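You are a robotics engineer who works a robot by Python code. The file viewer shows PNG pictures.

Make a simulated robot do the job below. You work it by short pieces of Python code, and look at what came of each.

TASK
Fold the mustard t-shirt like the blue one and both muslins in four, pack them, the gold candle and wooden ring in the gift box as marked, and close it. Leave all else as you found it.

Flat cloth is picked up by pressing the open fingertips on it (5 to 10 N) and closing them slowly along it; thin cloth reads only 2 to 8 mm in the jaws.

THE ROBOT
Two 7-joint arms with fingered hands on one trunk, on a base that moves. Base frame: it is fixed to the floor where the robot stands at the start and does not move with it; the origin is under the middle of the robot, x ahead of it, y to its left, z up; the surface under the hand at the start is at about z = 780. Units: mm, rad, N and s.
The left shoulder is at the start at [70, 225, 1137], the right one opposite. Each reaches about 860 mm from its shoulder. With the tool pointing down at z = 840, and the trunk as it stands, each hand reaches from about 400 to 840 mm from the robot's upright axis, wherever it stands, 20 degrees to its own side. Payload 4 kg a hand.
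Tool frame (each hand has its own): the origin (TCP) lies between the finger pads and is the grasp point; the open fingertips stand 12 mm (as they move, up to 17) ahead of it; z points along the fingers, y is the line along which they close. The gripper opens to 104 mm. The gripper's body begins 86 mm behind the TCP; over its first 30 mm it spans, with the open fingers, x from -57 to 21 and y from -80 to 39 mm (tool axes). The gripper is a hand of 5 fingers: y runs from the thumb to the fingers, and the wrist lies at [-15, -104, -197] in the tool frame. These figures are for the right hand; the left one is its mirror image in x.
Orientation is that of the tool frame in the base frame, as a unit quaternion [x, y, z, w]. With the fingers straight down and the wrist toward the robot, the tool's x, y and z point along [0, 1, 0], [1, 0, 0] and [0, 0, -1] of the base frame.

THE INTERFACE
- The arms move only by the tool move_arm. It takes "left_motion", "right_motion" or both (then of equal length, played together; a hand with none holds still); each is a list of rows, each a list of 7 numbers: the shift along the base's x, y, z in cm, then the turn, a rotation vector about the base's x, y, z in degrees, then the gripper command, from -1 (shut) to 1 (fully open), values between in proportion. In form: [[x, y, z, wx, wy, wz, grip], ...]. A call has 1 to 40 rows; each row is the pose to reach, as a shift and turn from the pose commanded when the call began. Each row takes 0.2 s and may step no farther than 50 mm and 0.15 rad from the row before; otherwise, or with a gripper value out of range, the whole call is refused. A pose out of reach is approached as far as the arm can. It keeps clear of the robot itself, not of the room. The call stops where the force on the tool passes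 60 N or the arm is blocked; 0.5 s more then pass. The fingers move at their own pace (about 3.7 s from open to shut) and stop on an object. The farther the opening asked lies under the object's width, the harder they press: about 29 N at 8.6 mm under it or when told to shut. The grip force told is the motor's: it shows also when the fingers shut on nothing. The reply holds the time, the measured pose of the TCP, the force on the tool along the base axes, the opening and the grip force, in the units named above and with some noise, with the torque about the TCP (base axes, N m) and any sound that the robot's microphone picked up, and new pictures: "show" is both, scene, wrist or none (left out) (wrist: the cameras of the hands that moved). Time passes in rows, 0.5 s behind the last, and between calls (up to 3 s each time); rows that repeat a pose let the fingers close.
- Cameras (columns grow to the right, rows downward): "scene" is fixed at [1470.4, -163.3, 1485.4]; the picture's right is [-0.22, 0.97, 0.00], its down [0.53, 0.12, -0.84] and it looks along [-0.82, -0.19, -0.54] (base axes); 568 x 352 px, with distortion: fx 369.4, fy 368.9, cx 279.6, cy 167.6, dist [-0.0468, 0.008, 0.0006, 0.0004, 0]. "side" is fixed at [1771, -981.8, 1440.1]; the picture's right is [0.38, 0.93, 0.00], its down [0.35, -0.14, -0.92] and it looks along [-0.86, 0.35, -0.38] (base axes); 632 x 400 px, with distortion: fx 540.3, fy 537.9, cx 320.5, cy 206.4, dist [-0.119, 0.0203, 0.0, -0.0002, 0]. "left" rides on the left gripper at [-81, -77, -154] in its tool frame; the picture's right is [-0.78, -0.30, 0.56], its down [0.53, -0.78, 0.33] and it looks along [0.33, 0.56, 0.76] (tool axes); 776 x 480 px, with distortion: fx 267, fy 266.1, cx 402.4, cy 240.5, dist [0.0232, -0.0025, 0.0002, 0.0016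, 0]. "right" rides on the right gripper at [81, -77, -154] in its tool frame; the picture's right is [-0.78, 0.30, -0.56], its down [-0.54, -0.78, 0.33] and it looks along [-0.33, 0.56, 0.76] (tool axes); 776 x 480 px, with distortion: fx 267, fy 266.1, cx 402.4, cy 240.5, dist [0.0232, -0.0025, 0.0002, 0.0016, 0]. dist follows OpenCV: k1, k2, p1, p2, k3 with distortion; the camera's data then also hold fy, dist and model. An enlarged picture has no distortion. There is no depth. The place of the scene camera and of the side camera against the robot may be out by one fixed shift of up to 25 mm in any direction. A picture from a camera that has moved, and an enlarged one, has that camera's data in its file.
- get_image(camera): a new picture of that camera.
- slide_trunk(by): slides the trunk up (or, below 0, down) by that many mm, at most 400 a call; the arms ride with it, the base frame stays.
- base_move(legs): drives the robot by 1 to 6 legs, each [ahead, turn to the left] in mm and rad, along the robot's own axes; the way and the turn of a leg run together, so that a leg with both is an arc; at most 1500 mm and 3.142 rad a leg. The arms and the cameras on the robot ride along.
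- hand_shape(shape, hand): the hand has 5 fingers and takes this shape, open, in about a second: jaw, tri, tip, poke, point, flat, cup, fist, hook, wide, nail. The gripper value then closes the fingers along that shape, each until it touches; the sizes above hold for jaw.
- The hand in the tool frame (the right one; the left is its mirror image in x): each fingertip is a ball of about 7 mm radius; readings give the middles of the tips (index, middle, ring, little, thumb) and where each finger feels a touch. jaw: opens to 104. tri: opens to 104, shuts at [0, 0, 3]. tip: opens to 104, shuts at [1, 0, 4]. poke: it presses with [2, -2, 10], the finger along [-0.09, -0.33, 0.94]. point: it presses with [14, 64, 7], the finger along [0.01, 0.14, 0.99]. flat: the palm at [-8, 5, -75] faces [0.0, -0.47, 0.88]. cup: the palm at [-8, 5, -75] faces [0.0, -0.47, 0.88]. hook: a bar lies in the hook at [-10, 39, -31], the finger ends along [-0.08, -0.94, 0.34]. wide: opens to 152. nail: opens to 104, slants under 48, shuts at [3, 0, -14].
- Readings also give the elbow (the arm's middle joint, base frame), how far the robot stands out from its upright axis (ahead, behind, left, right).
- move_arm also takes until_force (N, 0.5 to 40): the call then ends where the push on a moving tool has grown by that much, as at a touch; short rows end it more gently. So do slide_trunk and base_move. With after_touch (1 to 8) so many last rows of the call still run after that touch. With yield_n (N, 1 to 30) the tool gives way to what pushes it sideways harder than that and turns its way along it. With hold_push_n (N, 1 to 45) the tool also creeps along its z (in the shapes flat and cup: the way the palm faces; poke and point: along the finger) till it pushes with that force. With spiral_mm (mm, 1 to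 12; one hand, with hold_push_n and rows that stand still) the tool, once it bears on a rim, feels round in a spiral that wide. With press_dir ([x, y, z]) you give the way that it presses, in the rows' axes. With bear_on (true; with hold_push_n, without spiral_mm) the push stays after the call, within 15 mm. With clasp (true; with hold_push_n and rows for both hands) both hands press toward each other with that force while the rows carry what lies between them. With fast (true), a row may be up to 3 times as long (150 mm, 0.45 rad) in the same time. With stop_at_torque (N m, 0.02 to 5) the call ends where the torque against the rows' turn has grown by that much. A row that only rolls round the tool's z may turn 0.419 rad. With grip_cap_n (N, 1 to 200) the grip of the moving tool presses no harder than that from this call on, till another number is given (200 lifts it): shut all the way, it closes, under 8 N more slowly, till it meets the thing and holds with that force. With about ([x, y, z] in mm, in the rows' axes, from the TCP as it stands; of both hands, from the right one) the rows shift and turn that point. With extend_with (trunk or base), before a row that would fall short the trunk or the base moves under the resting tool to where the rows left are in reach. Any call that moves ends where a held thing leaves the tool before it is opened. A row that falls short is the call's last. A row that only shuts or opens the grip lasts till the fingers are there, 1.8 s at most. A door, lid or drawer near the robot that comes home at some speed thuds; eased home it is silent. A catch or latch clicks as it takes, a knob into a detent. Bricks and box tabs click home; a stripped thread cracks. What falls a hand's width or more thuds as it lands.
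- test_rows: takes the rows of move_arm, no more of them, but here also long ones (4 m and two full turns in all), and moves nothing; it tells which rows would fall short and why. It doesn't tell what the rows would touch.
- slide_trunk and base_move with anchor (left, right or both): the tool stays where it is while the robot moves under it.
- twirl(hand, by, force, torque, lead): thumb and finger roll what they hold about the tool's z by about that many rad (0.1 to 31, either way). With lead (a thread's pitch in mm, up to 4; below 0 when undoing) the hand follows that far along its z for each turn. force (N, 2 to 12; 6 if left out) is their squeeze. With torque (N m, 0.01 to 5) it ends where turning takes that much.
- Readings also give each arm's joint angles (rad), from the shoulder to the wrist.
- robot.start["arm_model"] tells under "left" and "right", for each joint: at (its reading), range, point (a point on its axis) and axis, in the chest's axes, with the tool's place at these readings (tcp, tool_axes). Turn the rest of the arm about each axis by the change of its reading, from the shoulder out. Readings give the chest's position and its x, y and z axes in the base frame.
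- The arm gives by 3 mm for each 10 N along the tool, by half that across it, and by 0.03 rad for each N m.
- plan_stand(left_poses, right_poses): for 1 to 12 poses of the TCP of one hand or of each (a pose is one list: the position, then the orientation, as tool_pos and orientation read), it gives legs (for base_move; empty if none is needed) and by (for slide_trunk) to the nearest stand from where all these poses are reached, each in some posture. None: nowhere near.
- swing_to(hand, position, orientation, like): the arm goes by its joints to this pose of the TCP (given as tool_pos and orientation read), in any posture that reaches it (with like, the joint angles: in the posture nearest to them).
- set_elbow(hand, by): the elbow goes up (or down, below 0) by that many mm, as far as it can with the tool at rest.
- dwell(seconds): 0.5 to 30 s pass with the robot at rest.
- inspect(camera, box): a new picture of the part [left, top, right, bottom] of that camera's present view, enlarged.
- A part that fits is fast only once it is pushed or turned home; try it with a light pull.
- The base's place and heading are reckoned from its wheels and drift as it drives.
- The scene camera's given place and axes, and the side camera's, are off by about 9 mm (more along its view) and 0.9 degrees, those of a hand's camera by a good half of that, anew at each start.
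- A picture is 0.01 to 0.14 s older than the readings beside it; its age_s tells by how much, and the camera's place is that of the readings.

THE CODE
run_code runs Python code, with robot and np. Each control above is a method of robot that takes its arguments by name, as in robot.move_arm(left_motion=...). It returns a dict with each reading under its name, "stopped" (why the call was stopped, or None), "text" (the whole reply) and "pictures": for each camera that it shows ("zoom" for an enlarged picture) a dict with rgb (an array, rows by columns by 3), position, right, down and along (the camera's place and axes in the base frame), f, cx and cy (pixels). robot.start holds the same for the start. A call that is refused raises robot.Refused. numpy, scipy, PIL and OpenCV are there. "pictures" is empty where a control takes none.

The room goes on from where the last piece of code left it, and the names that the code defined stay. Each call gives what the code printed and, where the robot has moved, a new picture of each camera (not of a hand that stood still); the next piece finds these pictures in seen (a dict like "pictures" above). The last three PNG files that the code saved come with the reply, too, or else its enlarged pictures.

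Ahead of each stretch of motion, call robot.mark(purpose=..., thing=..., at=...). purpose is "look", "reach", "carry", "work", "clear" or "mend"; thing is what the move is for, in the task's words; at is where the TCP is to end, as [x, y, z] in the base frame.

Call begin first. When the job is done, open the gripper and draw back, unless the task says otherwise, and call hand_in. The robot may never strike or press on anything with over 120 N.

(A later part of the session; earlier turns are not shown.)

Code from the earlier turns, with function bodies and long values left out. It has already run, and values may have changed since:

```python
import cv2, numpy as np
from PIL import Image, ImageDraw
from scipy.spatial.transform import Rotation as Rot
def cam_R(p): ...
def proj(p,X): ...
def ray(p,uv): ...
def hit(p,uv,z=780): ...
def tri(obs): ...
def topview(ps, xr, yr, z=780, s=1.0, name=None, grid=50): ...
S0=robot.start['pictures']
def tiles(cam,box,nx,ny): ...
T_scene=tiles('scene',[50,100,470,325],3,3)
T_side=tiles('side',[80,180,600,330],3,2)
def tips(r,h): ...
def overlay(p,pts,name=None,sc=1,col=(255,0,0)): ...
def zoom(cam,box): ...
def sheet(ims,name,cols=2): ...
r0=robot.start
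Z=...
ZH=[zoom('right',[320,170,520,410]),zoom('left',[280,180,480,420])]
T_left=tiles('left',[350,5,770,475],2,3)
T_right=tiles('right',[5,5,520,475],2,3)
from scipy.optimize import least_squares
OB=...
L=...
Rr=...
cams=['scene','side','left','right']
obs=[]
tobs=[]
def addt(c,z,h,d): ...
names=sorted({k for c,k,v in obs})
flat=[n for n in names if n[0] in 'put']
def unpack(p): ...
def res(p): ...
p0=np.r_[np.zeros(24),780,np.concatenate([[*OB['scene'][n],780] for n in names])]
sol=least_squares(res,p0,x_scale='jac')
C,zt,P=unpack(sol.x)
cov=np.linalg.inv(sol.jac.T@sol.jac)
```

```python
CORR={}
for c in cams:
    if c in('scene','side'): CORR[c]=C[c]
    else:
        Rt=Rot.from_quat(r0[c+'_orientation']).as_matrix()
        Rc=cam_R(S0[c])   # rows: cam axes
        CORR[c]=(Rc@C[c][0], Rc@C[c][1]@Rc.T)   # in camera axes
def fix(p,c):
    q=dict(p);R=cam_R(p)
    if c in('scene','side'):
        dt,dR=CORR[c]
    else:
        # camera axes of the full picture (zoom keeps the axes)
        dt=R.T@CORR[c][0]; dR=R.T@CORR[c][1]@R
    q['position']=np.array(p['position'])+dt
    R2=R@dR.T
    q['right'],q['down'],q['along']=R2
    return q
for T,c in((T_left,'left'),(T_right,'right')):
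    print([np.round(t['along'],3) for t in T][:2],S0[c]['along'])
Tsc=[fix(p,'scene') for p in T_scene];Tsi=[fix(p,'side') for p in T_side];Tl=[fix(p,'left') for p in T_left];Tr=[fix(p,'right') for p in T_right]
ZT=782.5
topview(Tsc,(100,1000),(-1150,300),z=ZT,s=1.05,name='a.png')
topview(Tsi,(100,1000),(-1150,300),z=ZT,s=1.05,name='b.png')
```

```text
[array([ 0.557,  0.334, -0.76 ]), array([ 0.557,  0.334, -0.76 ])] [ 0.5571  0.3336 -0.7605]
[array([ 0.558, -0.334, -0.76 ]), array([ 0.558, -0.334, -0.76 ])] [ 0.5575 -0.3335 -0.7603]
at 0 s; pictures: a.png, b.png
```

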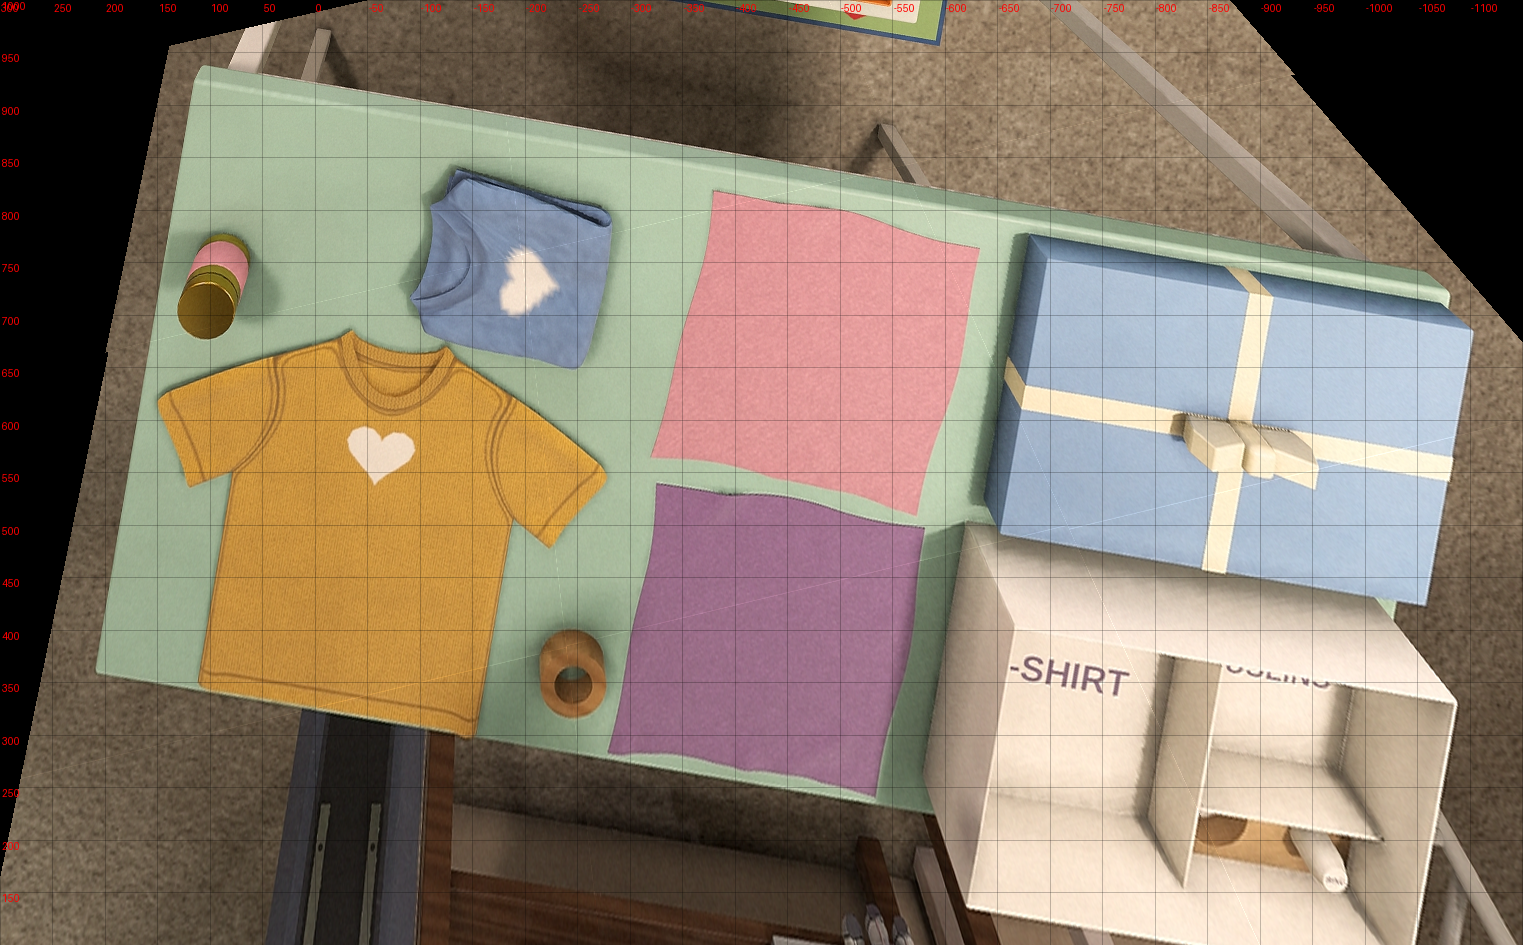

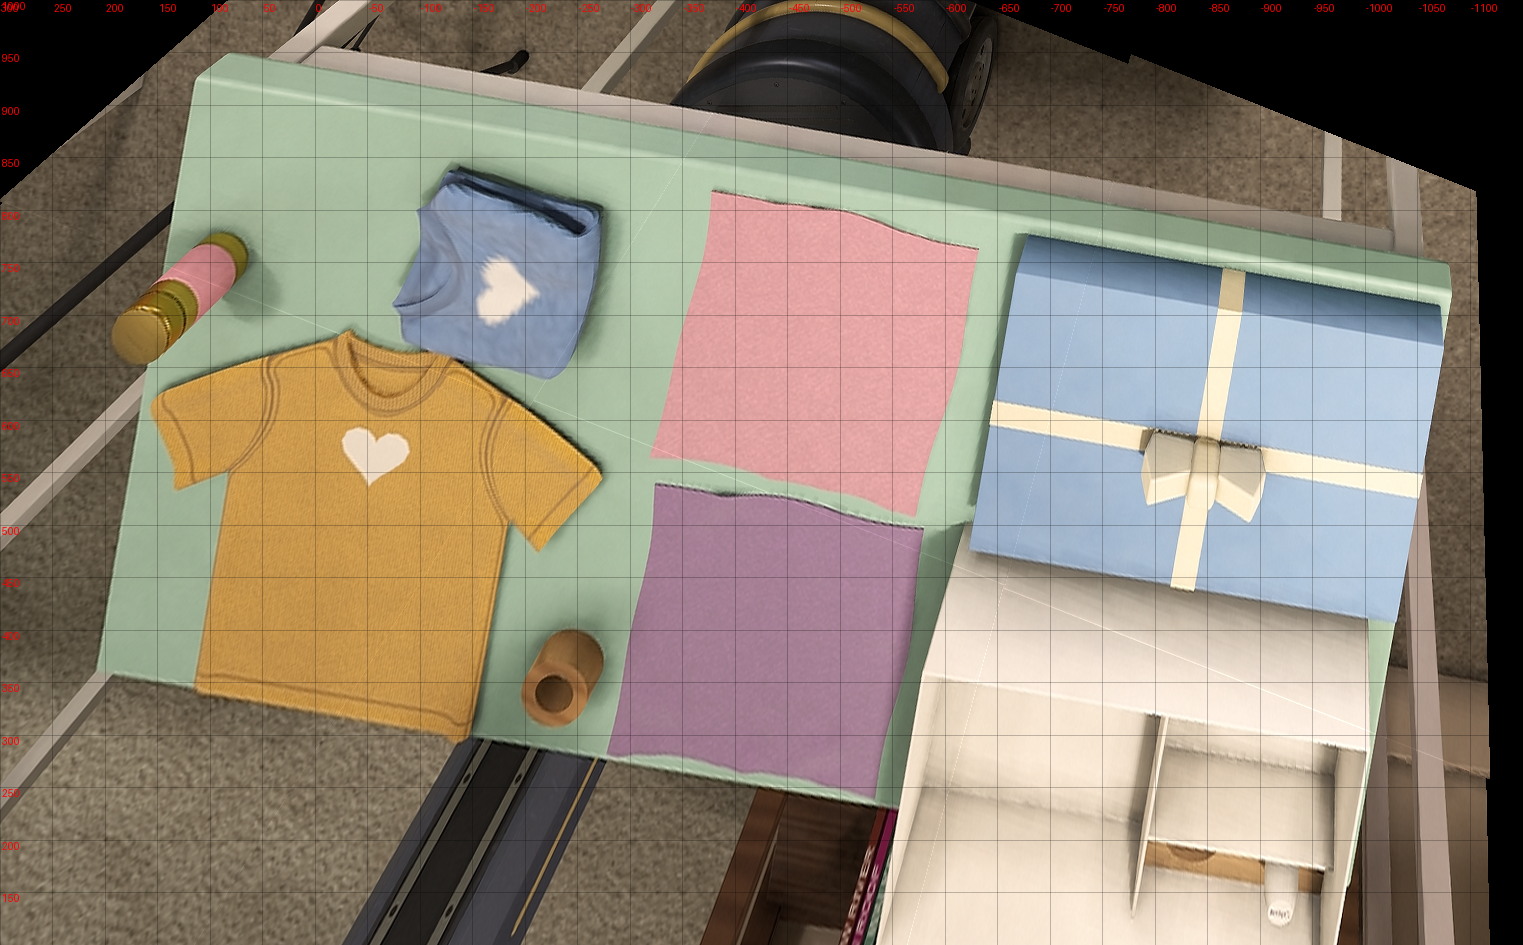

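```python
TH=np.radians(-9.6)
RT=Rot.from_euler('z',TH).as_matrix()   # table->base
def B(p): return np.array(p,float)@RT.T
def Tb(p): return np.array(p,float)@RT
def tv(ps,ar,br,z=None,s=1.0,name=None,grid=50,marks=None):
    if isinstance(ps,dict): ps=[ps]
    qs=[]
    for p in ps:
        q=dict(p)
        for k in('position','right','down','along'): q[k]=Tb(p[k])
        qs.append(q)
    I=topview(qs,ar,br,z=ZT if z is None else z,s=s,grid=grid)
    if marks is not None:
        d=ImageDraw.Draw(I)
        for m in marks:
            u=(br[1]-m[1])*s;v=(ar[1]-m[0])*s
            d.ellipse([u-3,v-3,u+3,v+3],outline=(255,0,0))
    if name: I.save(name)
    return I
tv(Tsc,(300,900),(-300,300),z=787,s=2,name='a.png')
tv(Tl,(600,900),(-250,100),z=803,s=3,name='b.png')
tv(Tsc,(250,900),(-1000,-480),z=852,s=2,name='c.png')
def triT(o): 
    X,e=tri(o); return np.round(Tb(X),1),e
def mp(ps,u,v,s=1.05,xr1=1000,yr1=300,z=ZT):
    X=np.array([xr1-v/s,yr1-u/s,z]); p=ps[0]; return (p,proj(p,X)[0])
pts={'boxFL':((1014,626),(925,673)),'boxFR':((1457,702),(1367,749)),'lidFLtop':((1047,258),(1015,272)),'lidFRtop':((1473,329),(1444,346)),'lidNL':((1001,534),(970,550)),'lidNR':((1426,605),(1396,622)),'lidFLbot':((1029,234),(1027,234)),'peg':((1335,880),(1280,913)),'candle':((205,310),(138,336)),'ring':((573,685),(553,693)),'bheart':((559,286),(539,295)),'heart':((375,486),(369,487)),'divN':((1185,886),(1134,915)),'div2':((1198,808),(1146,836))}
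for k,(a,b) in pts.items():
    print(k,triT([mp(Tsc,*a),mp(Tsi,*b)]))
```

```text
boxFL (array([ 597.8, -528.8,  846.4]), [array([-0.1, -1. ]), array([0.4, 1. ])])
boxFR (array([ 602.5, -912.1,  849.7]), [array([-0. , -0.2]), array([0.1, 0.3])])
lidFLtop (array([ 882.2, -539.1,  807. ]), [array([0. , 0.1]), array([-0. , -0.1])])
lidFRtop (array([ 882.1, -937.5,  806.8]), [array([-0.1, -0.9]), array([0.5, 1.1])])
lidNL (array([ 623.6, -540.7,  806.3]), [array([-0. , -0.4]), array([0.2, 0.4])])
lidNR (array([ 625.2, -936.5,  806.9]), [array([-0.1, -0.4]), array([0.2, 0.5])])
lidFLbot (array([ 881.2, -539.3,  783.9]), [array([0. , 0.3]), array([-0.2, -0.3])])
peg (array([ 392.2, -869.9,  825.4]), [array([-0.1, -0.6]), array([0.3, 0.8])])
candle (array([731.8, 211.8, 828.5]), [array([0.2, 0.8]), array([-0.4, -0.5])])
ring (array([ 408. , -178.4,  797.4]), [array([0. , 0.3]), array([-0.1, -0.3])])
bheart (array([ 771.6, -103.9,  797.3]), [array([-0. , -0.2]), array([0.1, 0.2])])
heart (array([546.3,  33.7, 787.2]), [array([0.1, 0.5]), array([-0.3, -0.5])])
divN (array([ 358.3, -742.9,  821.5]), [array([-0.1, -0.4]), array([0.2, 0.5])])
div2 (array([ 430.8, -741.7,  822.2]), [array([-0. , -0.3]), array([0.1, 0.3])])
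at 0 s; pictures: a.png, b.png, c.png
```

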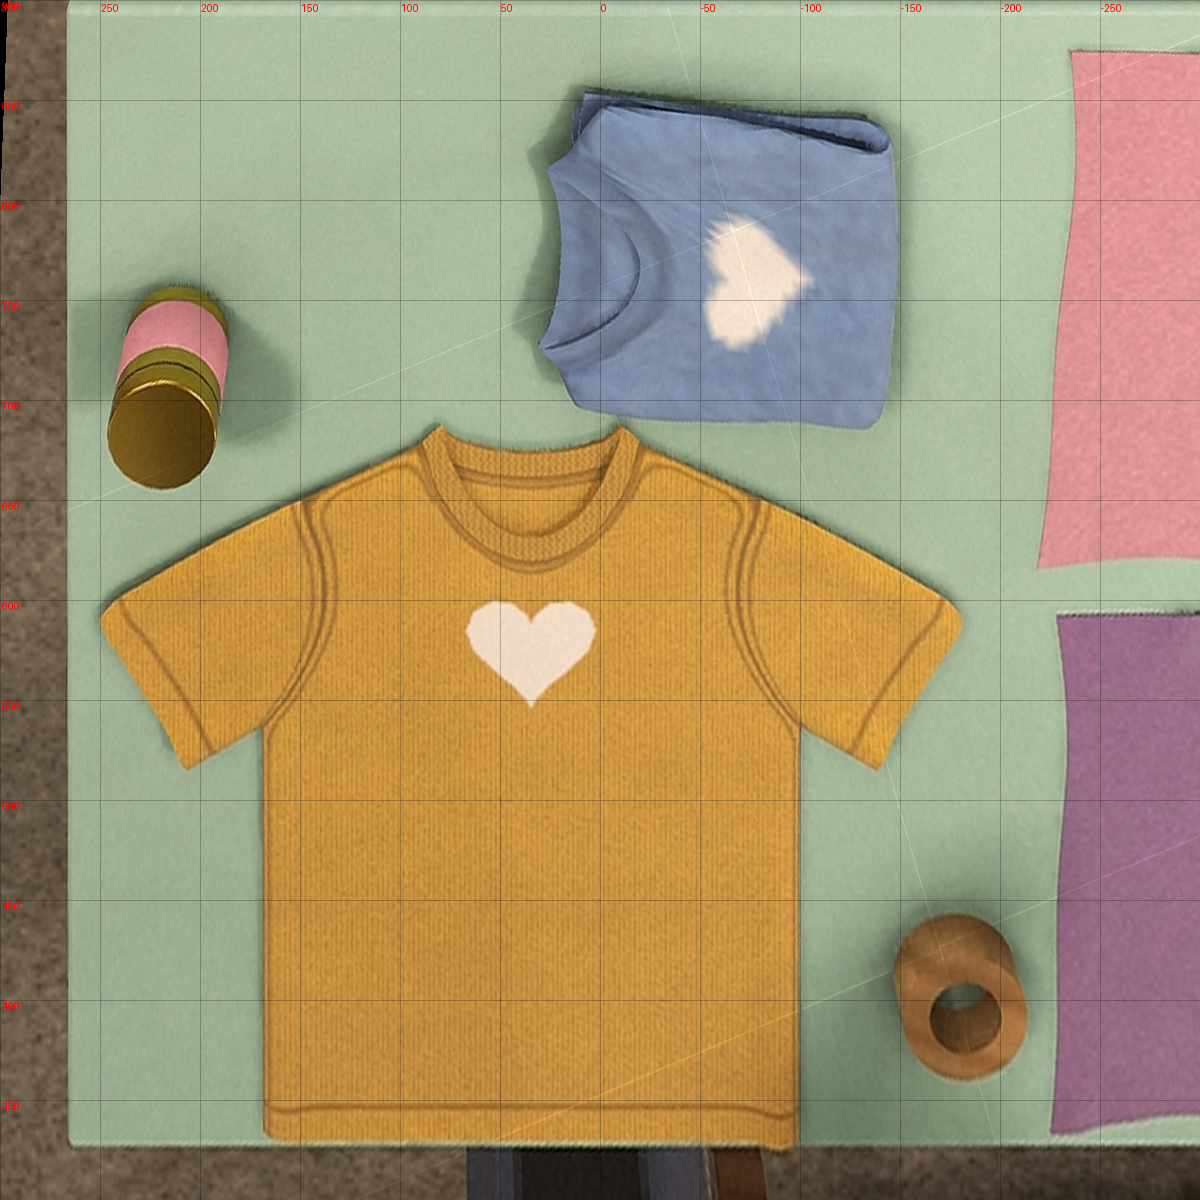

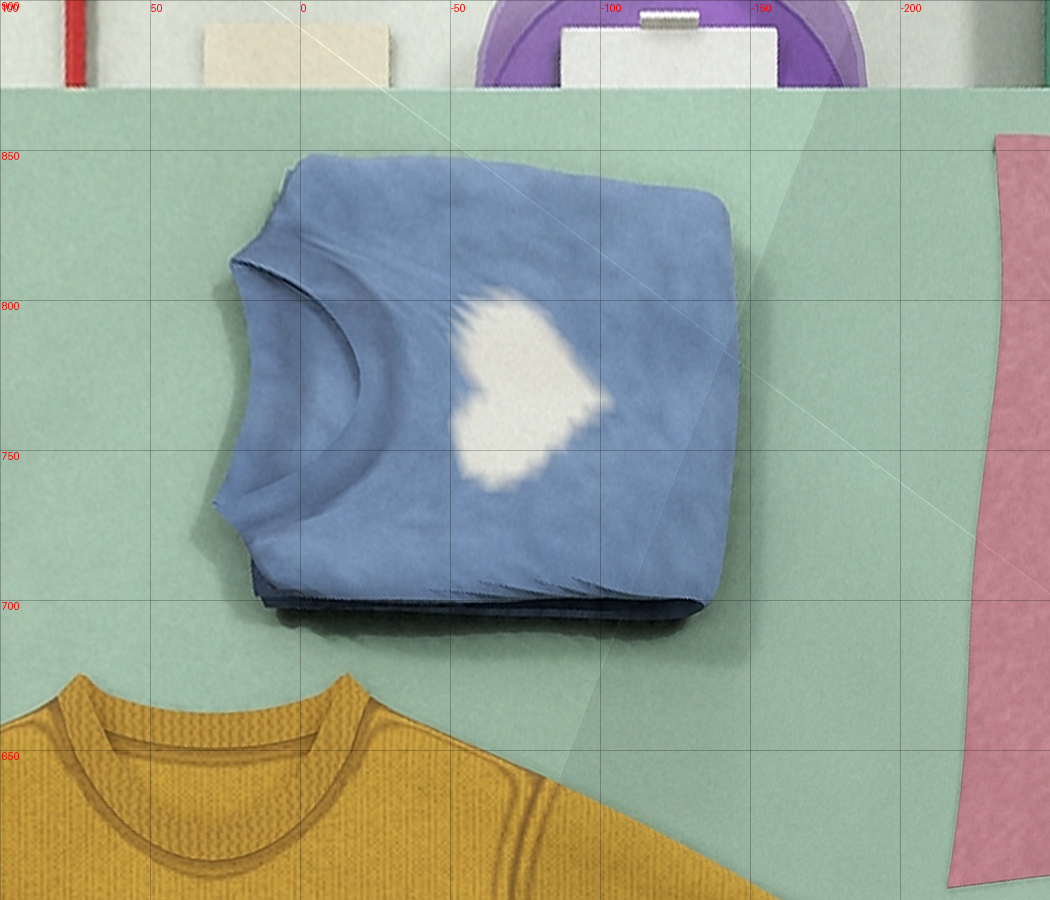

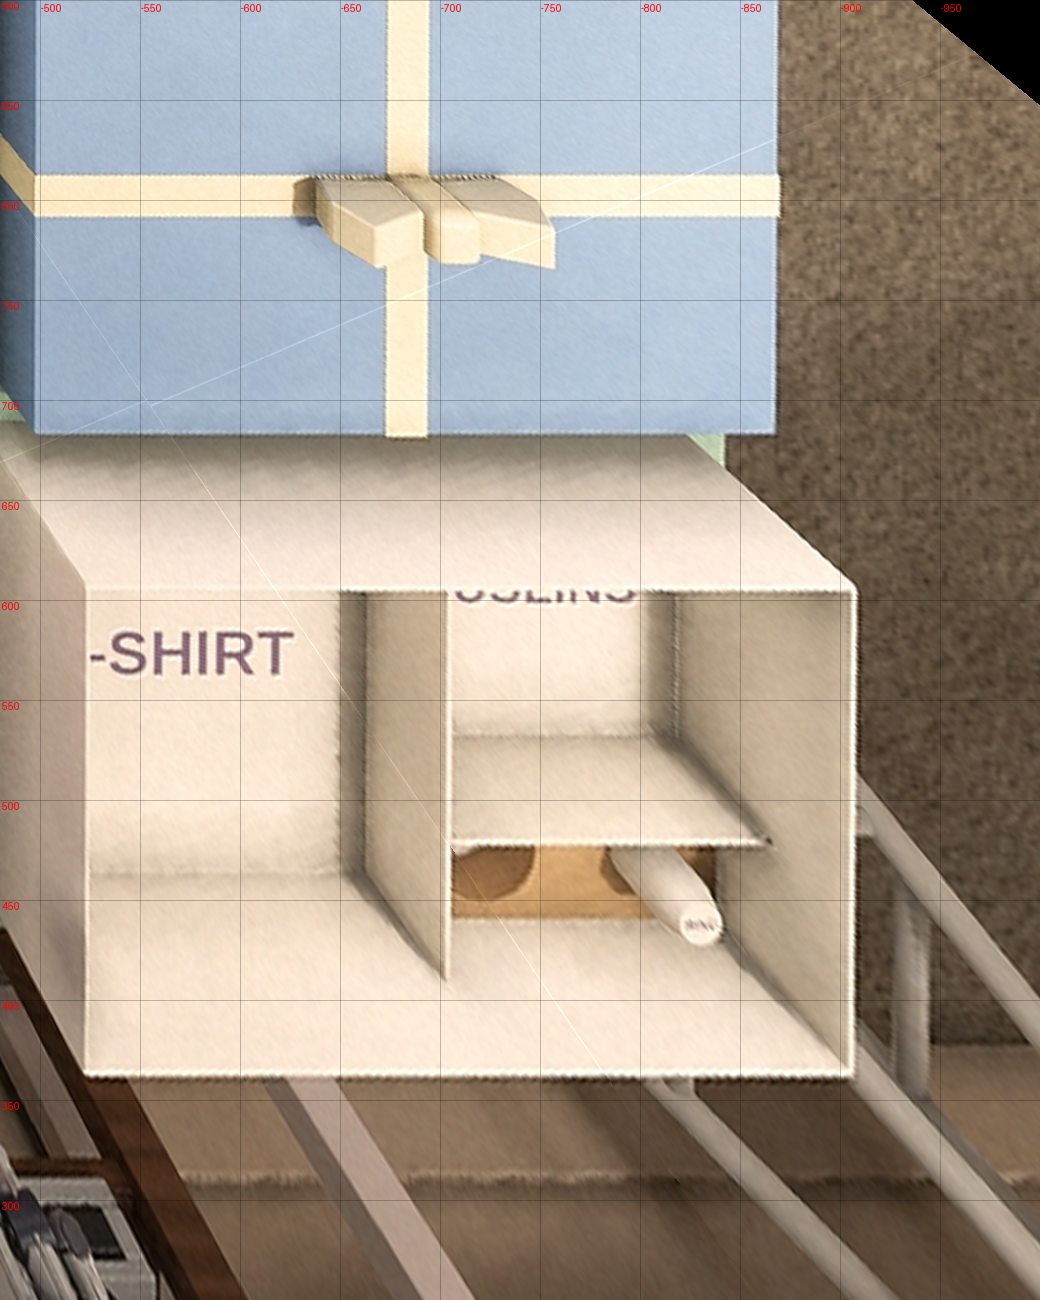

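```python
from scipy.spatial.transform import Slerp
from scipy.interpolate import PchipInterpolator
def ori(psi,rv=(0,0,0)):
    # tool y along table angle psi (deg), z down, then turned by rv (deg, table axes); returned in table axes
    p=np.radians(psi);y=np.array([np.cos(p),np.sin(p),0]);z=np.array([0,0,-1.]);x=np.cross(y,z)
    return Rot.from_rotvec(np.radians(rv))*Rot.from_matrix(np.stack([x,y,z],1))
RTr=Rot.from_matrix(RT)
H=('left','right')
CMD={};LAST={'r':robot.start}
def meas(h,r=None):
    r=r or LAST['r']
    return Tb(r[h+'_tool_pos']),RTr.inv()*Rot.from_quat(r[h+'_orientation'])
def sync(h,r=None):
    p,R=meas(h,r); CMD[h]=[p,R,CMD[h][2] if h in CMD else 104.]
for h in H: sync(h)
def mkrows(h,seq):
    p0,R0,_=CMD[h];rows=[]
    for p,R,o in seq:
        w=B(np.degrees((R*R0.inv()).as_rotvec()))
        rows.append([*map(float,B(np.array(p)-p0)/10),*map(float,w),float(np.clip(o/52-1,-1,1))])
    return rows
def path(h,wps,n,ease=True,ts=None):
    # wps: list of (pos,R or None,opening or None); smooth curve from the commanded pose
    P=[CMD[h][0]];Rs=[CMD[h][1]];O=[CMD[h][2]]
    for w in wps:
        w=list(w)+[None]*(3-len(w))
        P.append(np.array(w[0],float) if w[0] is not None else P[-1]);Rs.append(w[1] if w[1] is not None else Rs[-1]);O.append(w[2] if w[2] is not None else O[-1])
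    P=np.array(P)
    if ts is None:
        d=[max(np.linalg.norm(P[i+1]-P[i]),(Rs[i+1]*Rs[i].inv()).magnitude()*330,1) for i in range(len(P)-1)]
        t=np.r_[0,np.cumsum(d)]
    else: t=np.r_[0,ts].astype(float)
    t=t/t[-1]
    s=np.arange(1,n+1)/n
    if ease: s=0.5*s+0.5*(s*s*(3-2*s))
    s=np.clip(s,0,1)
    pp=PchipInterpolator(t,P)(s);RR=Slerp(t,Rot.concatenate(Rs))(s);oo=np.interp(s,t,O)
    return [(pp[i],RR[i],oo[i]) for i in range(n)]
def status(r=None):
    r=r or LAST['r']
    print('t',r['time'],'stopped:',r['stopped'])
    for h in H:
        p,R=meas(h,r);M=R.as_matrix()
        print(h,np.round(p,1),'y',np.round(M[:,1],2),'z',np.round(M[:,2],2),'F',np.round(Tb(r[h+'_force']),1),'open',r[h+'_opening'],'grip',r[h+'_finger_force'],'err',np.round(p-CMD[h][0],1),'elb',np.round(Tb(r[h+'_elbow'])))
def run(left=None,right=None,quiet=False,**kw):
    a={}
    if left is not None: a['left_motion']=mkrows('left',left)
    if right is not None: a['right_motion']=mkrows('right',right)
    r=robot.move_arm(**a,**kw);LAST['r']=r
    for h,s in(('left',left),('right',right)):
        if s is not None:
            CMD[h]=[np.array(s[-1][0],float),s[-1][1],s[-1][2]]
    if not quiet: status(r)
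    if r['stopped']:
        for h,s in(('left',left),('right',right)):
            if s is not None: sync(h)
    return r
def test(left=None,right=None):
    a={}
    if left is not None: a['left_motion']=mkrows('left',left)
    if right is not None: a['right_motion']=mkrows('right',right)
    r=robot.test_rows(**a);print(r['text']);return r
def mark(purpose,thing,p): robot.mark(purpose=purpose,thing=thing,at=[float(v) for v in np.round(B(p))])
for aL,aR in((628,352),(352,628)):
    print('== left at',aL)
    seq=[(-38,830),(-38,795),(110,950),(-38,800),(108,830),(108,795),(-40,950),(108,800)]
    test(left=[((aL,b,z),ori(-90),45) for b,z in seq],right=[((aR,b,z),ori(90),45) for b,z in seq])
```

```text
== left at 628
left hand would fall short: row 2, 4 (row 2: the arm is stretched; short by 35.0 mm and 0.0 rad; another posture of the arm reaches the last pose; with extend_with the robot looks for a place from which the rows are in reach)
right hand would fall short: row 3, 4, 5, 6, 7, 8 (row 3: joint 1, 2 at its end (1 is at the shoulder); short by 118.0 mm and 0.0 rad; another posture of the arm reaches the last pose; with extend_with the robot looks for a place from which the rows are in reach)
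left fingertips at the last pose, as now bent (base frame): [[621.0, -54.0, 797.0], [638.0, -58.0, 796.0], [655.0, -62.0, 800.0], [670.0, -61.0, 819.0], [647.0, 60.0, 798.0]]
right fingertips at the last pose, as now bent (base frame): [[369.0, 106.0, 797.0], [386.0, 104.0, 796.0], [402.0, 101.0, 800.0], [417.0, 97.0, 819.0], [355.0, -10.0, 798.0]]
== left at 352
right hand would fall short: row 1, 2, 3, 4, 5, 6, 7, 8 (row 1: joint 1, 2 at its end (1 is at the shoulder); short by 56.0 mm and 0.209 rad; another posture of the arm reaches the last pose; with extend_with the robot looks for a place from which the rows are in reach)
left fingertips at the last pose, as now bent (base frame): [[349.0, -8.0, 797.0], [366.0, -12.0, 796.0], [383.0, -16.0, 800.0], [398.0, -15.0, 819.0], [375.0, 106.0, 798.0]]
right fingertips at the last pose, as now bent (base frame): [[641.0, 60.0, 797.0], [658.0, 58.0, 796.0], [674.0, 55.0, 800.0], [689.0, 51.0, 819.0], [627.0, -56.0, 798.0]]
at 0 s; pictures: scene, side
```

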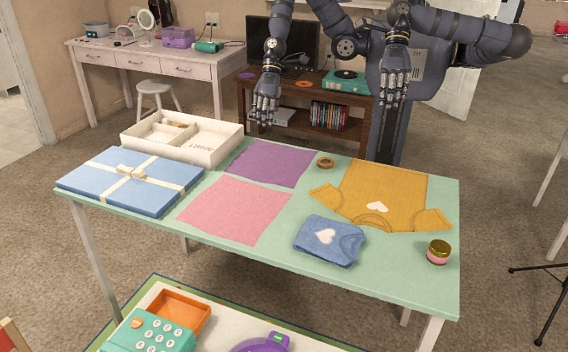

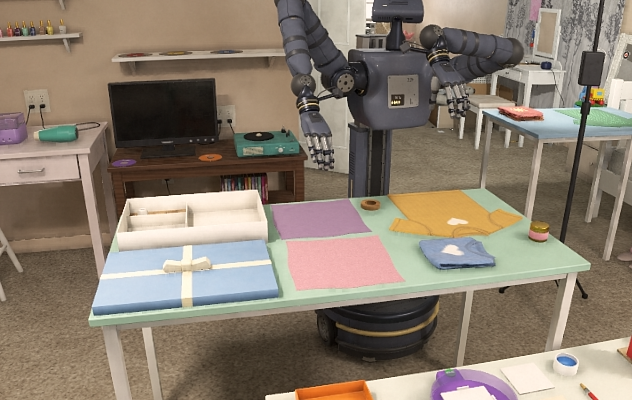

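```python
AM=robot.start['arm_model']
def rotm(ax,t):
    x,y,z=ax;c=np.cos(t);s=np.sin(t);C=1-c
    return np.array([[c+x*x*C,x*y*C-z*s,x*z*C+y*s],[y*x*C+z*s,c+y*y*C,y*z*C-x*s],[z*x*C-y*s,z*y*C+x*s,c+z*z*C]])
for h in H:
    m=AM[h];m['P']=np.array(m['point']);m['A']=np.array(m['axis']);m['A']/=np.linalg.norm(m['A'],axis=1,keepdims=True);m['lo']=np.array(m['range'])[:,0];m['hi']=np.array(m['range'])[:,1];m['R0']=np.array(m['tool_axes']).T
def fk(h,q):
    m=AM[h];R=np.eye(3);t=np.zeros(3);Ps=[];As=[]
    for i in range(7):
        Ps.append(R@m['P'][i]+t);As.append(R@m['A'][i])
        Ri=rotm(m['A'][i],q[i]-m['at'][i]);ti=m['P'][i]-Ri@m['P'][i]
        t=R@ti+t;R=R@Ri
    return R@np.array(m['tcp'])+t,R@m['R0'],np.array(Ps),np.array(As)
def ik(h,p,R,q0,qn=None,it=60):
    m=AM[h];q=np.array(q0,float)
    for k in range(it):
        pp,RR,Ps,As=fk(h,q)
        e=np.r_[(p-pp)/300,Rot.from_matrix(R@RR.T).as_rotvec()]
        J=np.r_[np.cross(As,pp-Ps).T/300,As.T]
        Ji=J.T@np.linalg.inv(J@J.T+1e-3*np.eye(6))
        dq=Ji@e
        if qn is not None and k<it-15: dq+=(np.eye(7)-Ji@J)@(qn-q)*0.3
        elif np.linalg.norm(e)<1e-3: break
        n=np.abs(dq).max()
        if n>0.3:dq*=0.3/n
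        q=np.clip(q+dq,m['lo'],m['hi'])
    pp,RR,Ps,As=fk(h,q)
    err=np.linalg.norm(p-pp)+300*Rot.from_matrix(R@RR.T).magnitude()
    return q,err,Ps
def tochest(st,p,R):
    # st=(a,b,heading deg in table frame, chest z)
    Rc=Rot.from_euler('z',st[2],degrees=True)
    return Rc.inv().apply(np.array(p,float)-[st[0],st[1],st[3]]),(Rc.inv()*R).as_matrix()
def margin(h,q): m=AM[h];return np.minimum(q-m['lo'],m['hi']-q)
rng=np.random.default_rng(0)
def sols(h,st,p,R,n=40):
    pc,Rc=tochest(st,p,R);m=AM[h];out=[]
    for i in range(n):
        q,e,Ps=ik(h,pc,Rc,rng.uniform(m['lo'],m['hi']))
        if e<2: out.append((margin(h,q).min(),q,Ps[3]))
    out.sort(key=lambda t:-t[0]);return out
st0=(0,0,9.6,1137)
for h,p,R in(('right',(352,-38,795),ori(90)),('right',(352,110,950),ori(90)),('right',(628,-38,795),ori(90)),('right',(628,110,950),ori(90)),('left',(352,-38,795),ori(-90)),('left',(352,110,950),ori(-90)),('left',(628,110,950),ori(-90))):
    print(h,p)
    for s in sols(h,st0,p,R)[:7]: print('  ',round(s[0],2),np.round(s[1],2),np.round(s[2]))
for h in H: print(h,np.round(fk(h,np.zeros(7))[2]),np.round(fk(h,np.zeros(7))[3],2),np.round(fk(h,np.zeros(7))[0]),np.round(fk(h,np.zeros(7))[1],2))
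```

```text
right (352, -38, 795)
   0.24 [ 0.29  0.73 -0.64  2.27 -2.06  1.33  2.72] [ 157. -436. -239.]
   0.24 [ 0.21  0.63 -0.53  2.27 -2.1   1.44  2.66] [ 142. -412. -262.]
   0.24 [ 0.23  0.66 -0.56  2.27 -2.09  1.41  2.67] [ 147. -420. -256.]
   0.24 [ 0.25  0.68 -0.58  2.27  1.06 -1.38 -0.45] [ 150. -425. -251.]
   0.17 [ 0.03  0.19 -0.19  2.27  0.82 -1.84 -0.78] [  98. -284. -324.]
   0.14 [ 1.77  0.81 -2.38  2.27 -2.13  0.35 -2.86] [ 305. -454.   33.]
   0.0 [ 1.65  0.88 -2.24  2.27 -2.04  0.44 -3.  ] [ 292. -469.    6.]
right (352, 110, 950)
   0.36 [ 2.22  0.32 -2.19  2.16  1.73 -0.32  0.31] [ 331. -312.  183.]
   0.36 [ 0.96  0.29 -0.91  2.16  1.15 -1.59  0.12] [ 339. -304. -175.]
   0.27 [ 0.84  0.19 -0.79  2.16  1.07 -1.74  0.04] [ 322. -272. -209.]
   0.2 [ 1.81  0.48 -1.78  2.16 -1.65  0.76 -2.8 ] [ 363. -361.   67.]
   0.19 [ 1.75  0.49 -1.72  2.16 -1.67  0.81 -2.81] [ 366. -364.   50.]
   0.15 [ 2.44  0.12 -2.42  2.16  0.05  0.07  2.12] [ 294. -251.  242.]
   0.11 [ 2.48  0.07 -2.46  2.16  0.75  0.1   1.45] [ 285. -237.  251.]
right (628, -38, 795)
   0.97 [ 1.24  0.59 -1.43  1.14  1.9  -1.02 -1.05] [ 340. -392.  -91.]
   0.93 [ 1.26  0.59 -1.48  1.14  1.94 -1.   -1.06] [ 342. -392.  -85.]
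   0.92 [ 1.16  0.58 -1.29  1.14  1.78 -1.09 -1.03] [ 336. -388. -109.]
   0.79 [ 1.42  0.58 -1.78  1.14 -0.96  0.88  2.  ] [ 352. -390.  -48.]
   0.74 [ 1.44  0.58 -1.83  1.14 -0.91  0.86  1.98] [ 354. -389.  -41.]
   0.68 [ 0.94  0.46 -0.81  1.14  1.42 -1.33 -1.02] [ 321. -359. -167.]
   0.66 [ 1.42  0.58 -1.79  1.14  2.2  -0.88 -1.14] [ 353. -390.  -46.]
right (628, 110, 950)
   0.65 [ 1.74  0.25 -1.89  1.02 -0.79  0.96  2.27] [ 390. -289.   49.]
   0.65 [ 1.42  0.25 -1.21  1.02  1.68 -1.26 -0.71] [ 392. -287.  -43.]
   0.64 [ 1.61  0.28 -1.61  1.02 -1.09  1.07  2.36] [ 392. -296.   12.]
   0.62 [ 1.36  0.22 -1.08  1.02  1.57 -1.32 -0.71] [ 390. -280.  -59.]
   0.57 [ 1.28  0.17 -0.88  1.02  1.39 -1.43 -0.72] [ 387. -264.  -83.]
   0.53 [ 1.81  0.23 -2.03  1.02 -0.63  0.91  2.2 ] [ 388. -282.   67.]
   0.52 [ 1.24  0.13 -0.78  1.02 -1.85  1.49  2.41] [ 385. -254.  -94.]
left (352, -38, 795)
   0.6 [ 1.28  0.32 -1.73  1.91  1.31 -0.79 -0.14] [375. 311. -95.]
   0.6 [ 0.94  0.32 -1.38  1.91  1.16 -1.11 -0.28] [ 330.  309. -185.]
   0.4 [ 0.45  0.07 -0.85  1.91 -2.29  1.6   2.55] [ 224.  234. -292.]
   0.4 [ 0.45  0.07 -0.85  1.91  0.85 -1.6  -0.59] [ 224.  234. -292.]
   0.32 [ 0.36 -0.01 -0.76  1.91  0.76 -1.69 -0.67] [ 201.  209. -303.]
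   0.29 [ 0.34 -0.03 -0.73  1.91 -2.4   1.71  2.44] [ 194.  201. -305.]
   0.26 [ 0.31 -0.07 -0.69  1.91 -2.45  1.75  2.4 ] [ 183.  188. -308.]
left (352, 110, 950)
   0.35 [ 0.93  0.58 -0.79  2.16  1.56 -1.56 -0.37] [ 306.  395. -157.]
   0.35 [ 1.69  0.8  -1.67  2.16 -1.23  0.92  2.66] [312. 448.  26.]
   0.32 [ 1.62  0.8  -1.59  2.16 -1.26  0.97  2.68] [313. 449.  11.]
   0.3 [ 1.5   0.8  -1.46  2.16 -1.32  1.05  2.7 ] [314. 448. -14.]
   0.25 [ 1.24  0.75 -1.16  2.16 -1.43  1.25  2.75] [313. 437. -75.]
   0.24 [ 0.83  0.48 -0.65  2.16 -1.65  1.71  2.76] [ 301.  368. -189.]
   0.24 [ 1.05  0.66 -0.93  2.16 -1.52  1.43  2.77] [ 310.  416. -124.]
left (628, 110, 950)
   0.56 [ 1.6   0.16 -1.62  0.73 -0.91  1.33  1.9 ] [399. 257.  10.]
   0.54 [ 1.5   0.14 -1.31  0.73 -1.22  1.43  1.96] [399. 253. -20.]
   0.53 [ 1.46  0.13 -1.2   0.73  1.83 -1.46 -1.17] [398. 250. -29.]
   0.53 [ 1.73  0.13 -1.99  0.73 -0.53  1.24  1.79] [397. 248.  45.]
   0.5 [ 1.42  0.11 -1.08  0.73  1.71 -1.51 -1.16] [397. 245. -40.]
   0.44 [ 1.38  0.09 -0.94  0.73  1.57 -1.56 -1.16] [396. 238. -52.]
   0.28 [ 1.28 -0.03 -0.52  0.73  1.16 -1.72 -1.19] [390. 206. -79.]
left [[  70.  155.    0.]
 [  70.  225.   -0.]
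 [  70.  225.  -99.]
 [  90.  225. -330.]
 [  70.  225. -429.]
 [  70.  225. -640.]
 [  70.  225. -695.]] [[ 0. -1.  0.]
 [ 1.  0.  0.]
 [-0.  0.  1.]
 [-0. -1.  0.]
 [-0.  0.  1.]
 [-0. -1.  0.]
 [-0.  0.  1.]] [  35.  210. -860.] [[ 0.   0.8 -0.6]
 [ 1.  -0.  -0. ]
 [-0.  -0.6 -0.8]]
right [[  70. -155.    0.]
 [  70. -225.    0.]
 [  70. -225.  -99.]
 [  90. -225. -330.]
 [  70. -225. -429.]
 [  70. -225. -640.]
 [  70. -225. -695.]] [[ 0. -1.  0.]
 [-1. -0. -0.]
 [ 0. -0. -1.]
 [ 0. -1.  0.]
 [ 0. -0. -1.]
 [ 0. -1.  0.]
 [-0. -0. -1.]] [  35. -210. -860.] [[-0.   0.8 -0.6]
 [ 1.  -0.  -0. ]
 [-0.  -0.6 -0.8]]
at 0 s; pictures: none, as the robot has not moved
```

```python
def fromchest(st,pc): return Rot.from_euler('z',st[2],degrees=True).apply(pc)+[st[0],st[1],st[3]]
pe=(615,-130,900);Re=ori(80)
pc,Rc=tochest(st0,pe,Re)
qe,e,Ps=ik('right',pc,Rc,[1.16,0.58,-1.29,1.14,1.78,-1.09,-1.03],qn=np.array([1.1,0.6,-1.2,1.3,1.7,-1.2,-0.7]))
print(np.round(qe,2),e)
q0=np.array(r0['right_joint angles'])
for s in np.linspace(0,1,9):
    p,R,Ps,As=fk('right',q0+(qe-q0)*s);print(np.round(fromchest(st0,p)),np.round(R[:,2],2),np.round(fromchest(st0,Ps[3])),np.round(fromchest(st0,Ps[5])))
```

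```text
[ 1.18  0.86 -1.09  1.44  1.74 -1.23 -0.78] 0.05615446130394916
[ 477. -353.  968.] [ 0.  0. -1.] [ 179. -391. 1404.] [ 377. -385. 1165.]
[ 510. -411.  975.] [ 0.13 -0.08 -0.99] [ 148. -450. 1360.] [ 381. -426. 1157.]
[ 528. -453.  959.] [ 0.16 -0.12 -0.98] [ 132. -496. 1302.] [ 391. -454. 1136.]
[ 542. -465.  926.] [ 0.12 -0.12 -0.98] [ 135. -524. 1236.] [ 411. -467. 1107.]
[ 559. -444.  887.] [ 0.06 -0.08 -0.99] [ 157. -535. 1171.] [ 443. -460. 1078.]
[ 579. -390.  859.] [-0.   -0.04 -1.  ] [ 196. -528. 1115.] [ 485. -431. 1057.]
[ 599. -312.  850.] [-0.04 -0.01 -1.  ] [ 247. -503. 1075.] [ 532. -383. 1051.]
[ 613. -222.  865.] [-0.05  0.   -1.  ] [ 304. -463. 1056.] [ 577. -316. 1064.]
[ 615. -130.  900.] [-0. -0. -1.] [ 358. -410. 1059.] [ 612. -235. 1097.]
at 0 s; pictures: none, as the robot has not moved
```

```python
def swing(h,p,R,like=None):
    a=dict(hand=h,position=[float(v) for v in B(p)],orientation=[float(v) for v in (RTr*R).as_quat()])
    if like is not None: a['like']=[float(v) for v in like]
    r=robot.swing_to(**a);LAST['r']=r;CMD[h]=[np.array(p,float),R,CMD[h][2]];status(r);print(r[h+'_joint angles']);return r
mark('reach','mustard t-shirt',(628,-38,815))
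swing('right',(615,-130,915),ori(80),qe)
Ls=path('left',[((400,-25,930),ori(-70),60),((354,-38,815),ori(-90),46)],16)
Rs=path('right',[((626,-55,870),ori(88),60),((628,-38,815),ori(90),46)],16)
t=test(Ls,Rs)
```

```text
t 3.7 stopped: None
left [ 509.1   -7.7 1103.2] y [0.99 0.17 0.  ] z [ 0.  0. -1.] F [ 0.9  0.3 -0.3] open 103.7 grip 0.0 err [ 0.2  0.  -0.1] elb [ 338.  288. 1249.]
right [ 615.2 -130.   914.7] y [ 0.18  0.98 -0.  ] z [-0. -0. -1.] F [-0.4  0.5  0.5] open 103.7 grip 0.0 err [ 0.2 -0.  -0.3] elb [ 360. -407. 1056.]
[1.173, 0.848, -1.023, 1.443, 1.71, -1.292, -0.749]
every row is in reach
left fingertips at the last pose, as now bent (base frame): [[327.0, -152.0, 812.0], [344.0, -156.0, 811.0], [360.0, -160.0, 815.0], [375.0, -160.0, 834.0], [352.0, -38.0, 813.0]]
right fingertips at the last pose, as now bent (base frame): [[617.0, -84.0, 812.0], [634.0, -86.0, 811.0], [650.0, -89.0, 815.0], [665.0, -93.0, 834.0], [603.0, -200.0, 813.0]]
at 4 s; pictures: scene, right, side
```

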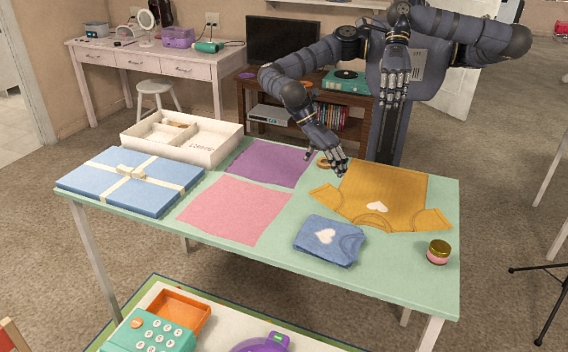

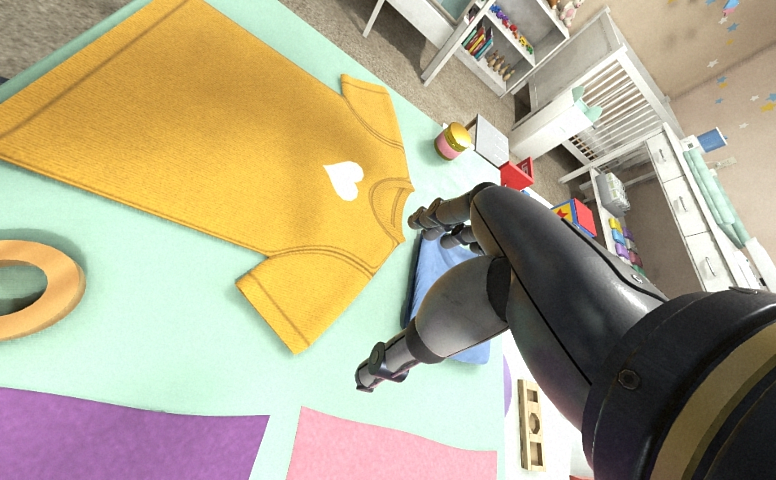

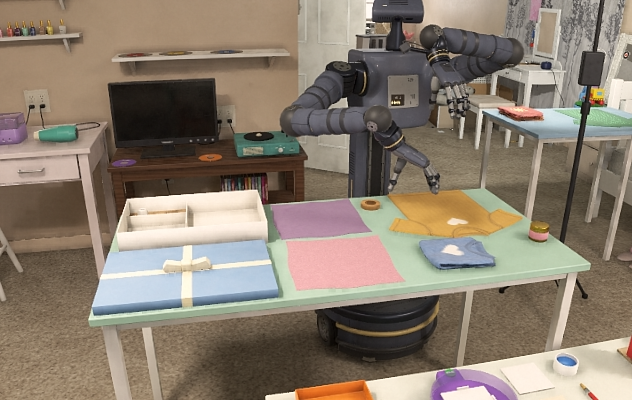

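```python
p=fix(seen['right'],'right')
tv(p,(300,900),(-300,300),z=787,s=1.5,name='a.png')
r=run(Ls,Rs)
print(r['left_fingertips'],r['right_fingertips']);print(r['left_joint angles'],r['right_joint angles'])
```

```text
t 7.3 stopped: None
left [353.6 -37.7 814.5] y [-0. -1. -0.] z [ 0.  0. -1.] F [-0.6 -0.2 -0.5] open 45.6 grip 0.2 err [-0.4  0.3 -0.5] elb [ 314.  372. 1038.]
right [628.  -37.6 814.2] y [-0.  1. -0.] z [-0.01 -0.   -1.  ] F [-0.   3.2  0.8] open 45.9 grip 0.1 err [-0.   0.4 -0.8] elb [ 391. -323. 1013.]
[[-6.1, 30.0, 4.1], [10.5, 30.2, 3.6], [26.6, 31.3, 0.1], [43.2, 33.2, -12.3], [-0.4, -29.7, 1.5]] [[6.6, 30.4, 4.3], [-10.9, 30.6, 4.0], [-27.1, 31.4, 0.3], [-41.4, 33.2, -12.1], [-0.4, -30.9, 2.8]]
[1.258, 0.333, -1.651, 1.937, 1.314, -0.869, -0.148] [1.1, 0.557, -1.103, 1.169, 1.656, -1.204, -0.986]
at 7 s; pictures: scene, right, left, side, a.png
```

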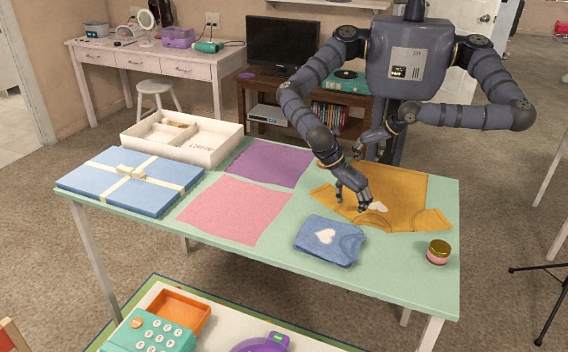

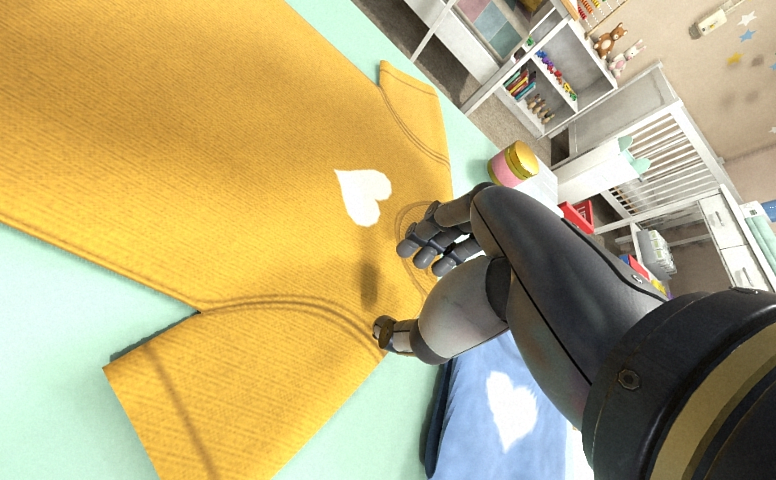

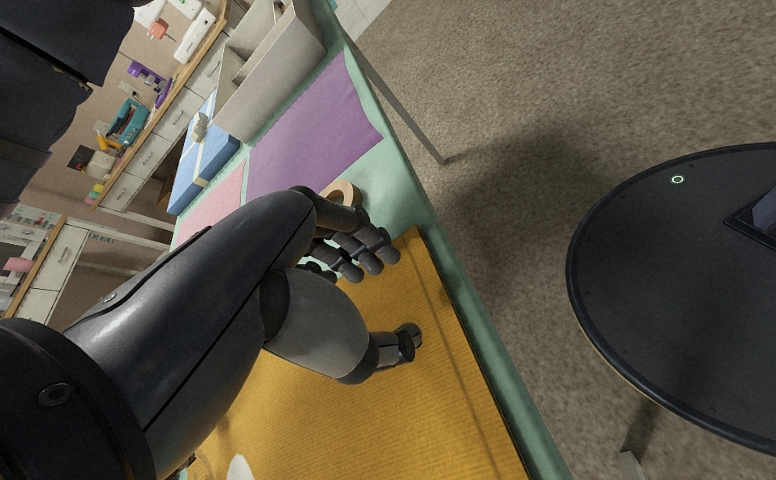

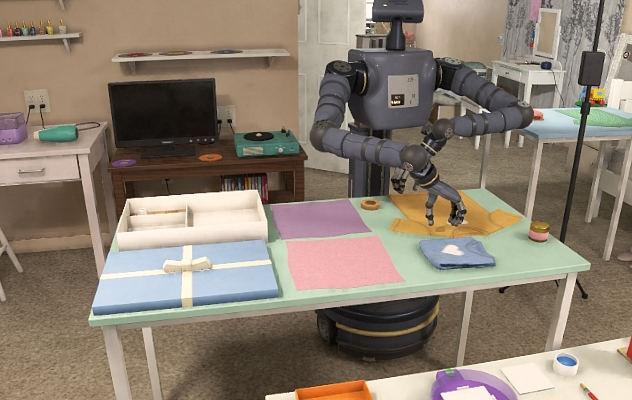

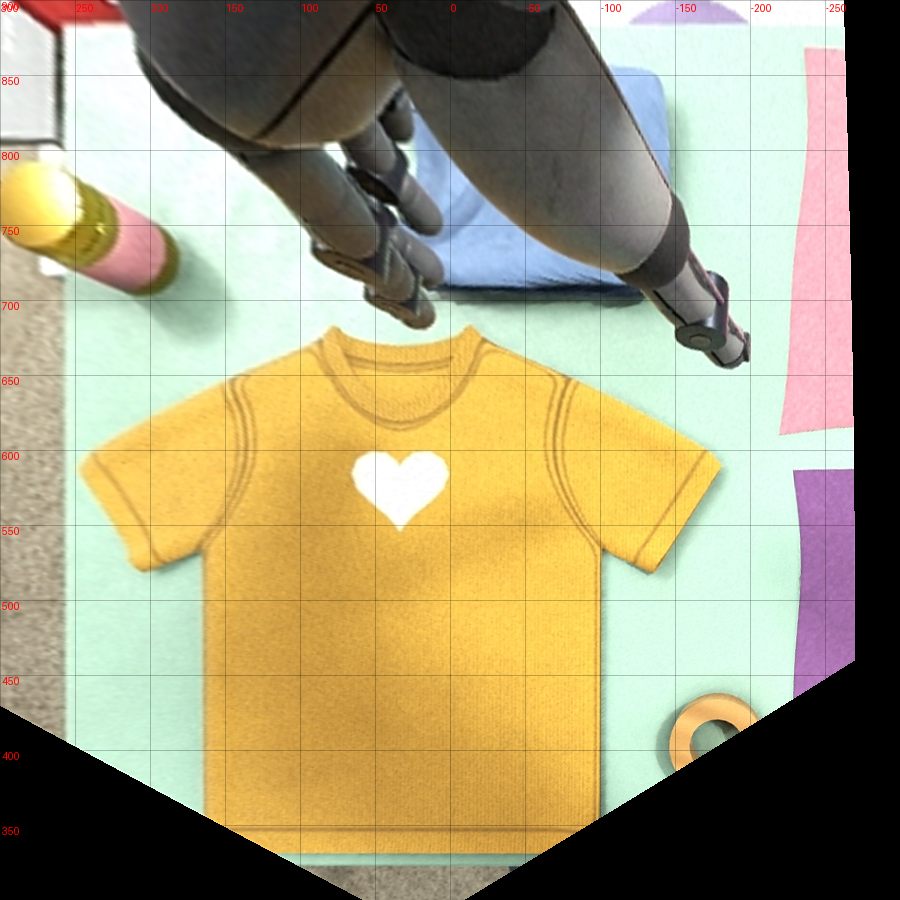

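```python
z1=zoom('right',[85,290,225,400]);z2=zoom('left',[380,210,560,400]);z3=zoom('right',[390,340,520,479])
```

```text
at 7 s; pictures: 052_zoom.png, 053_zoom.png, 054_zoom.png
```

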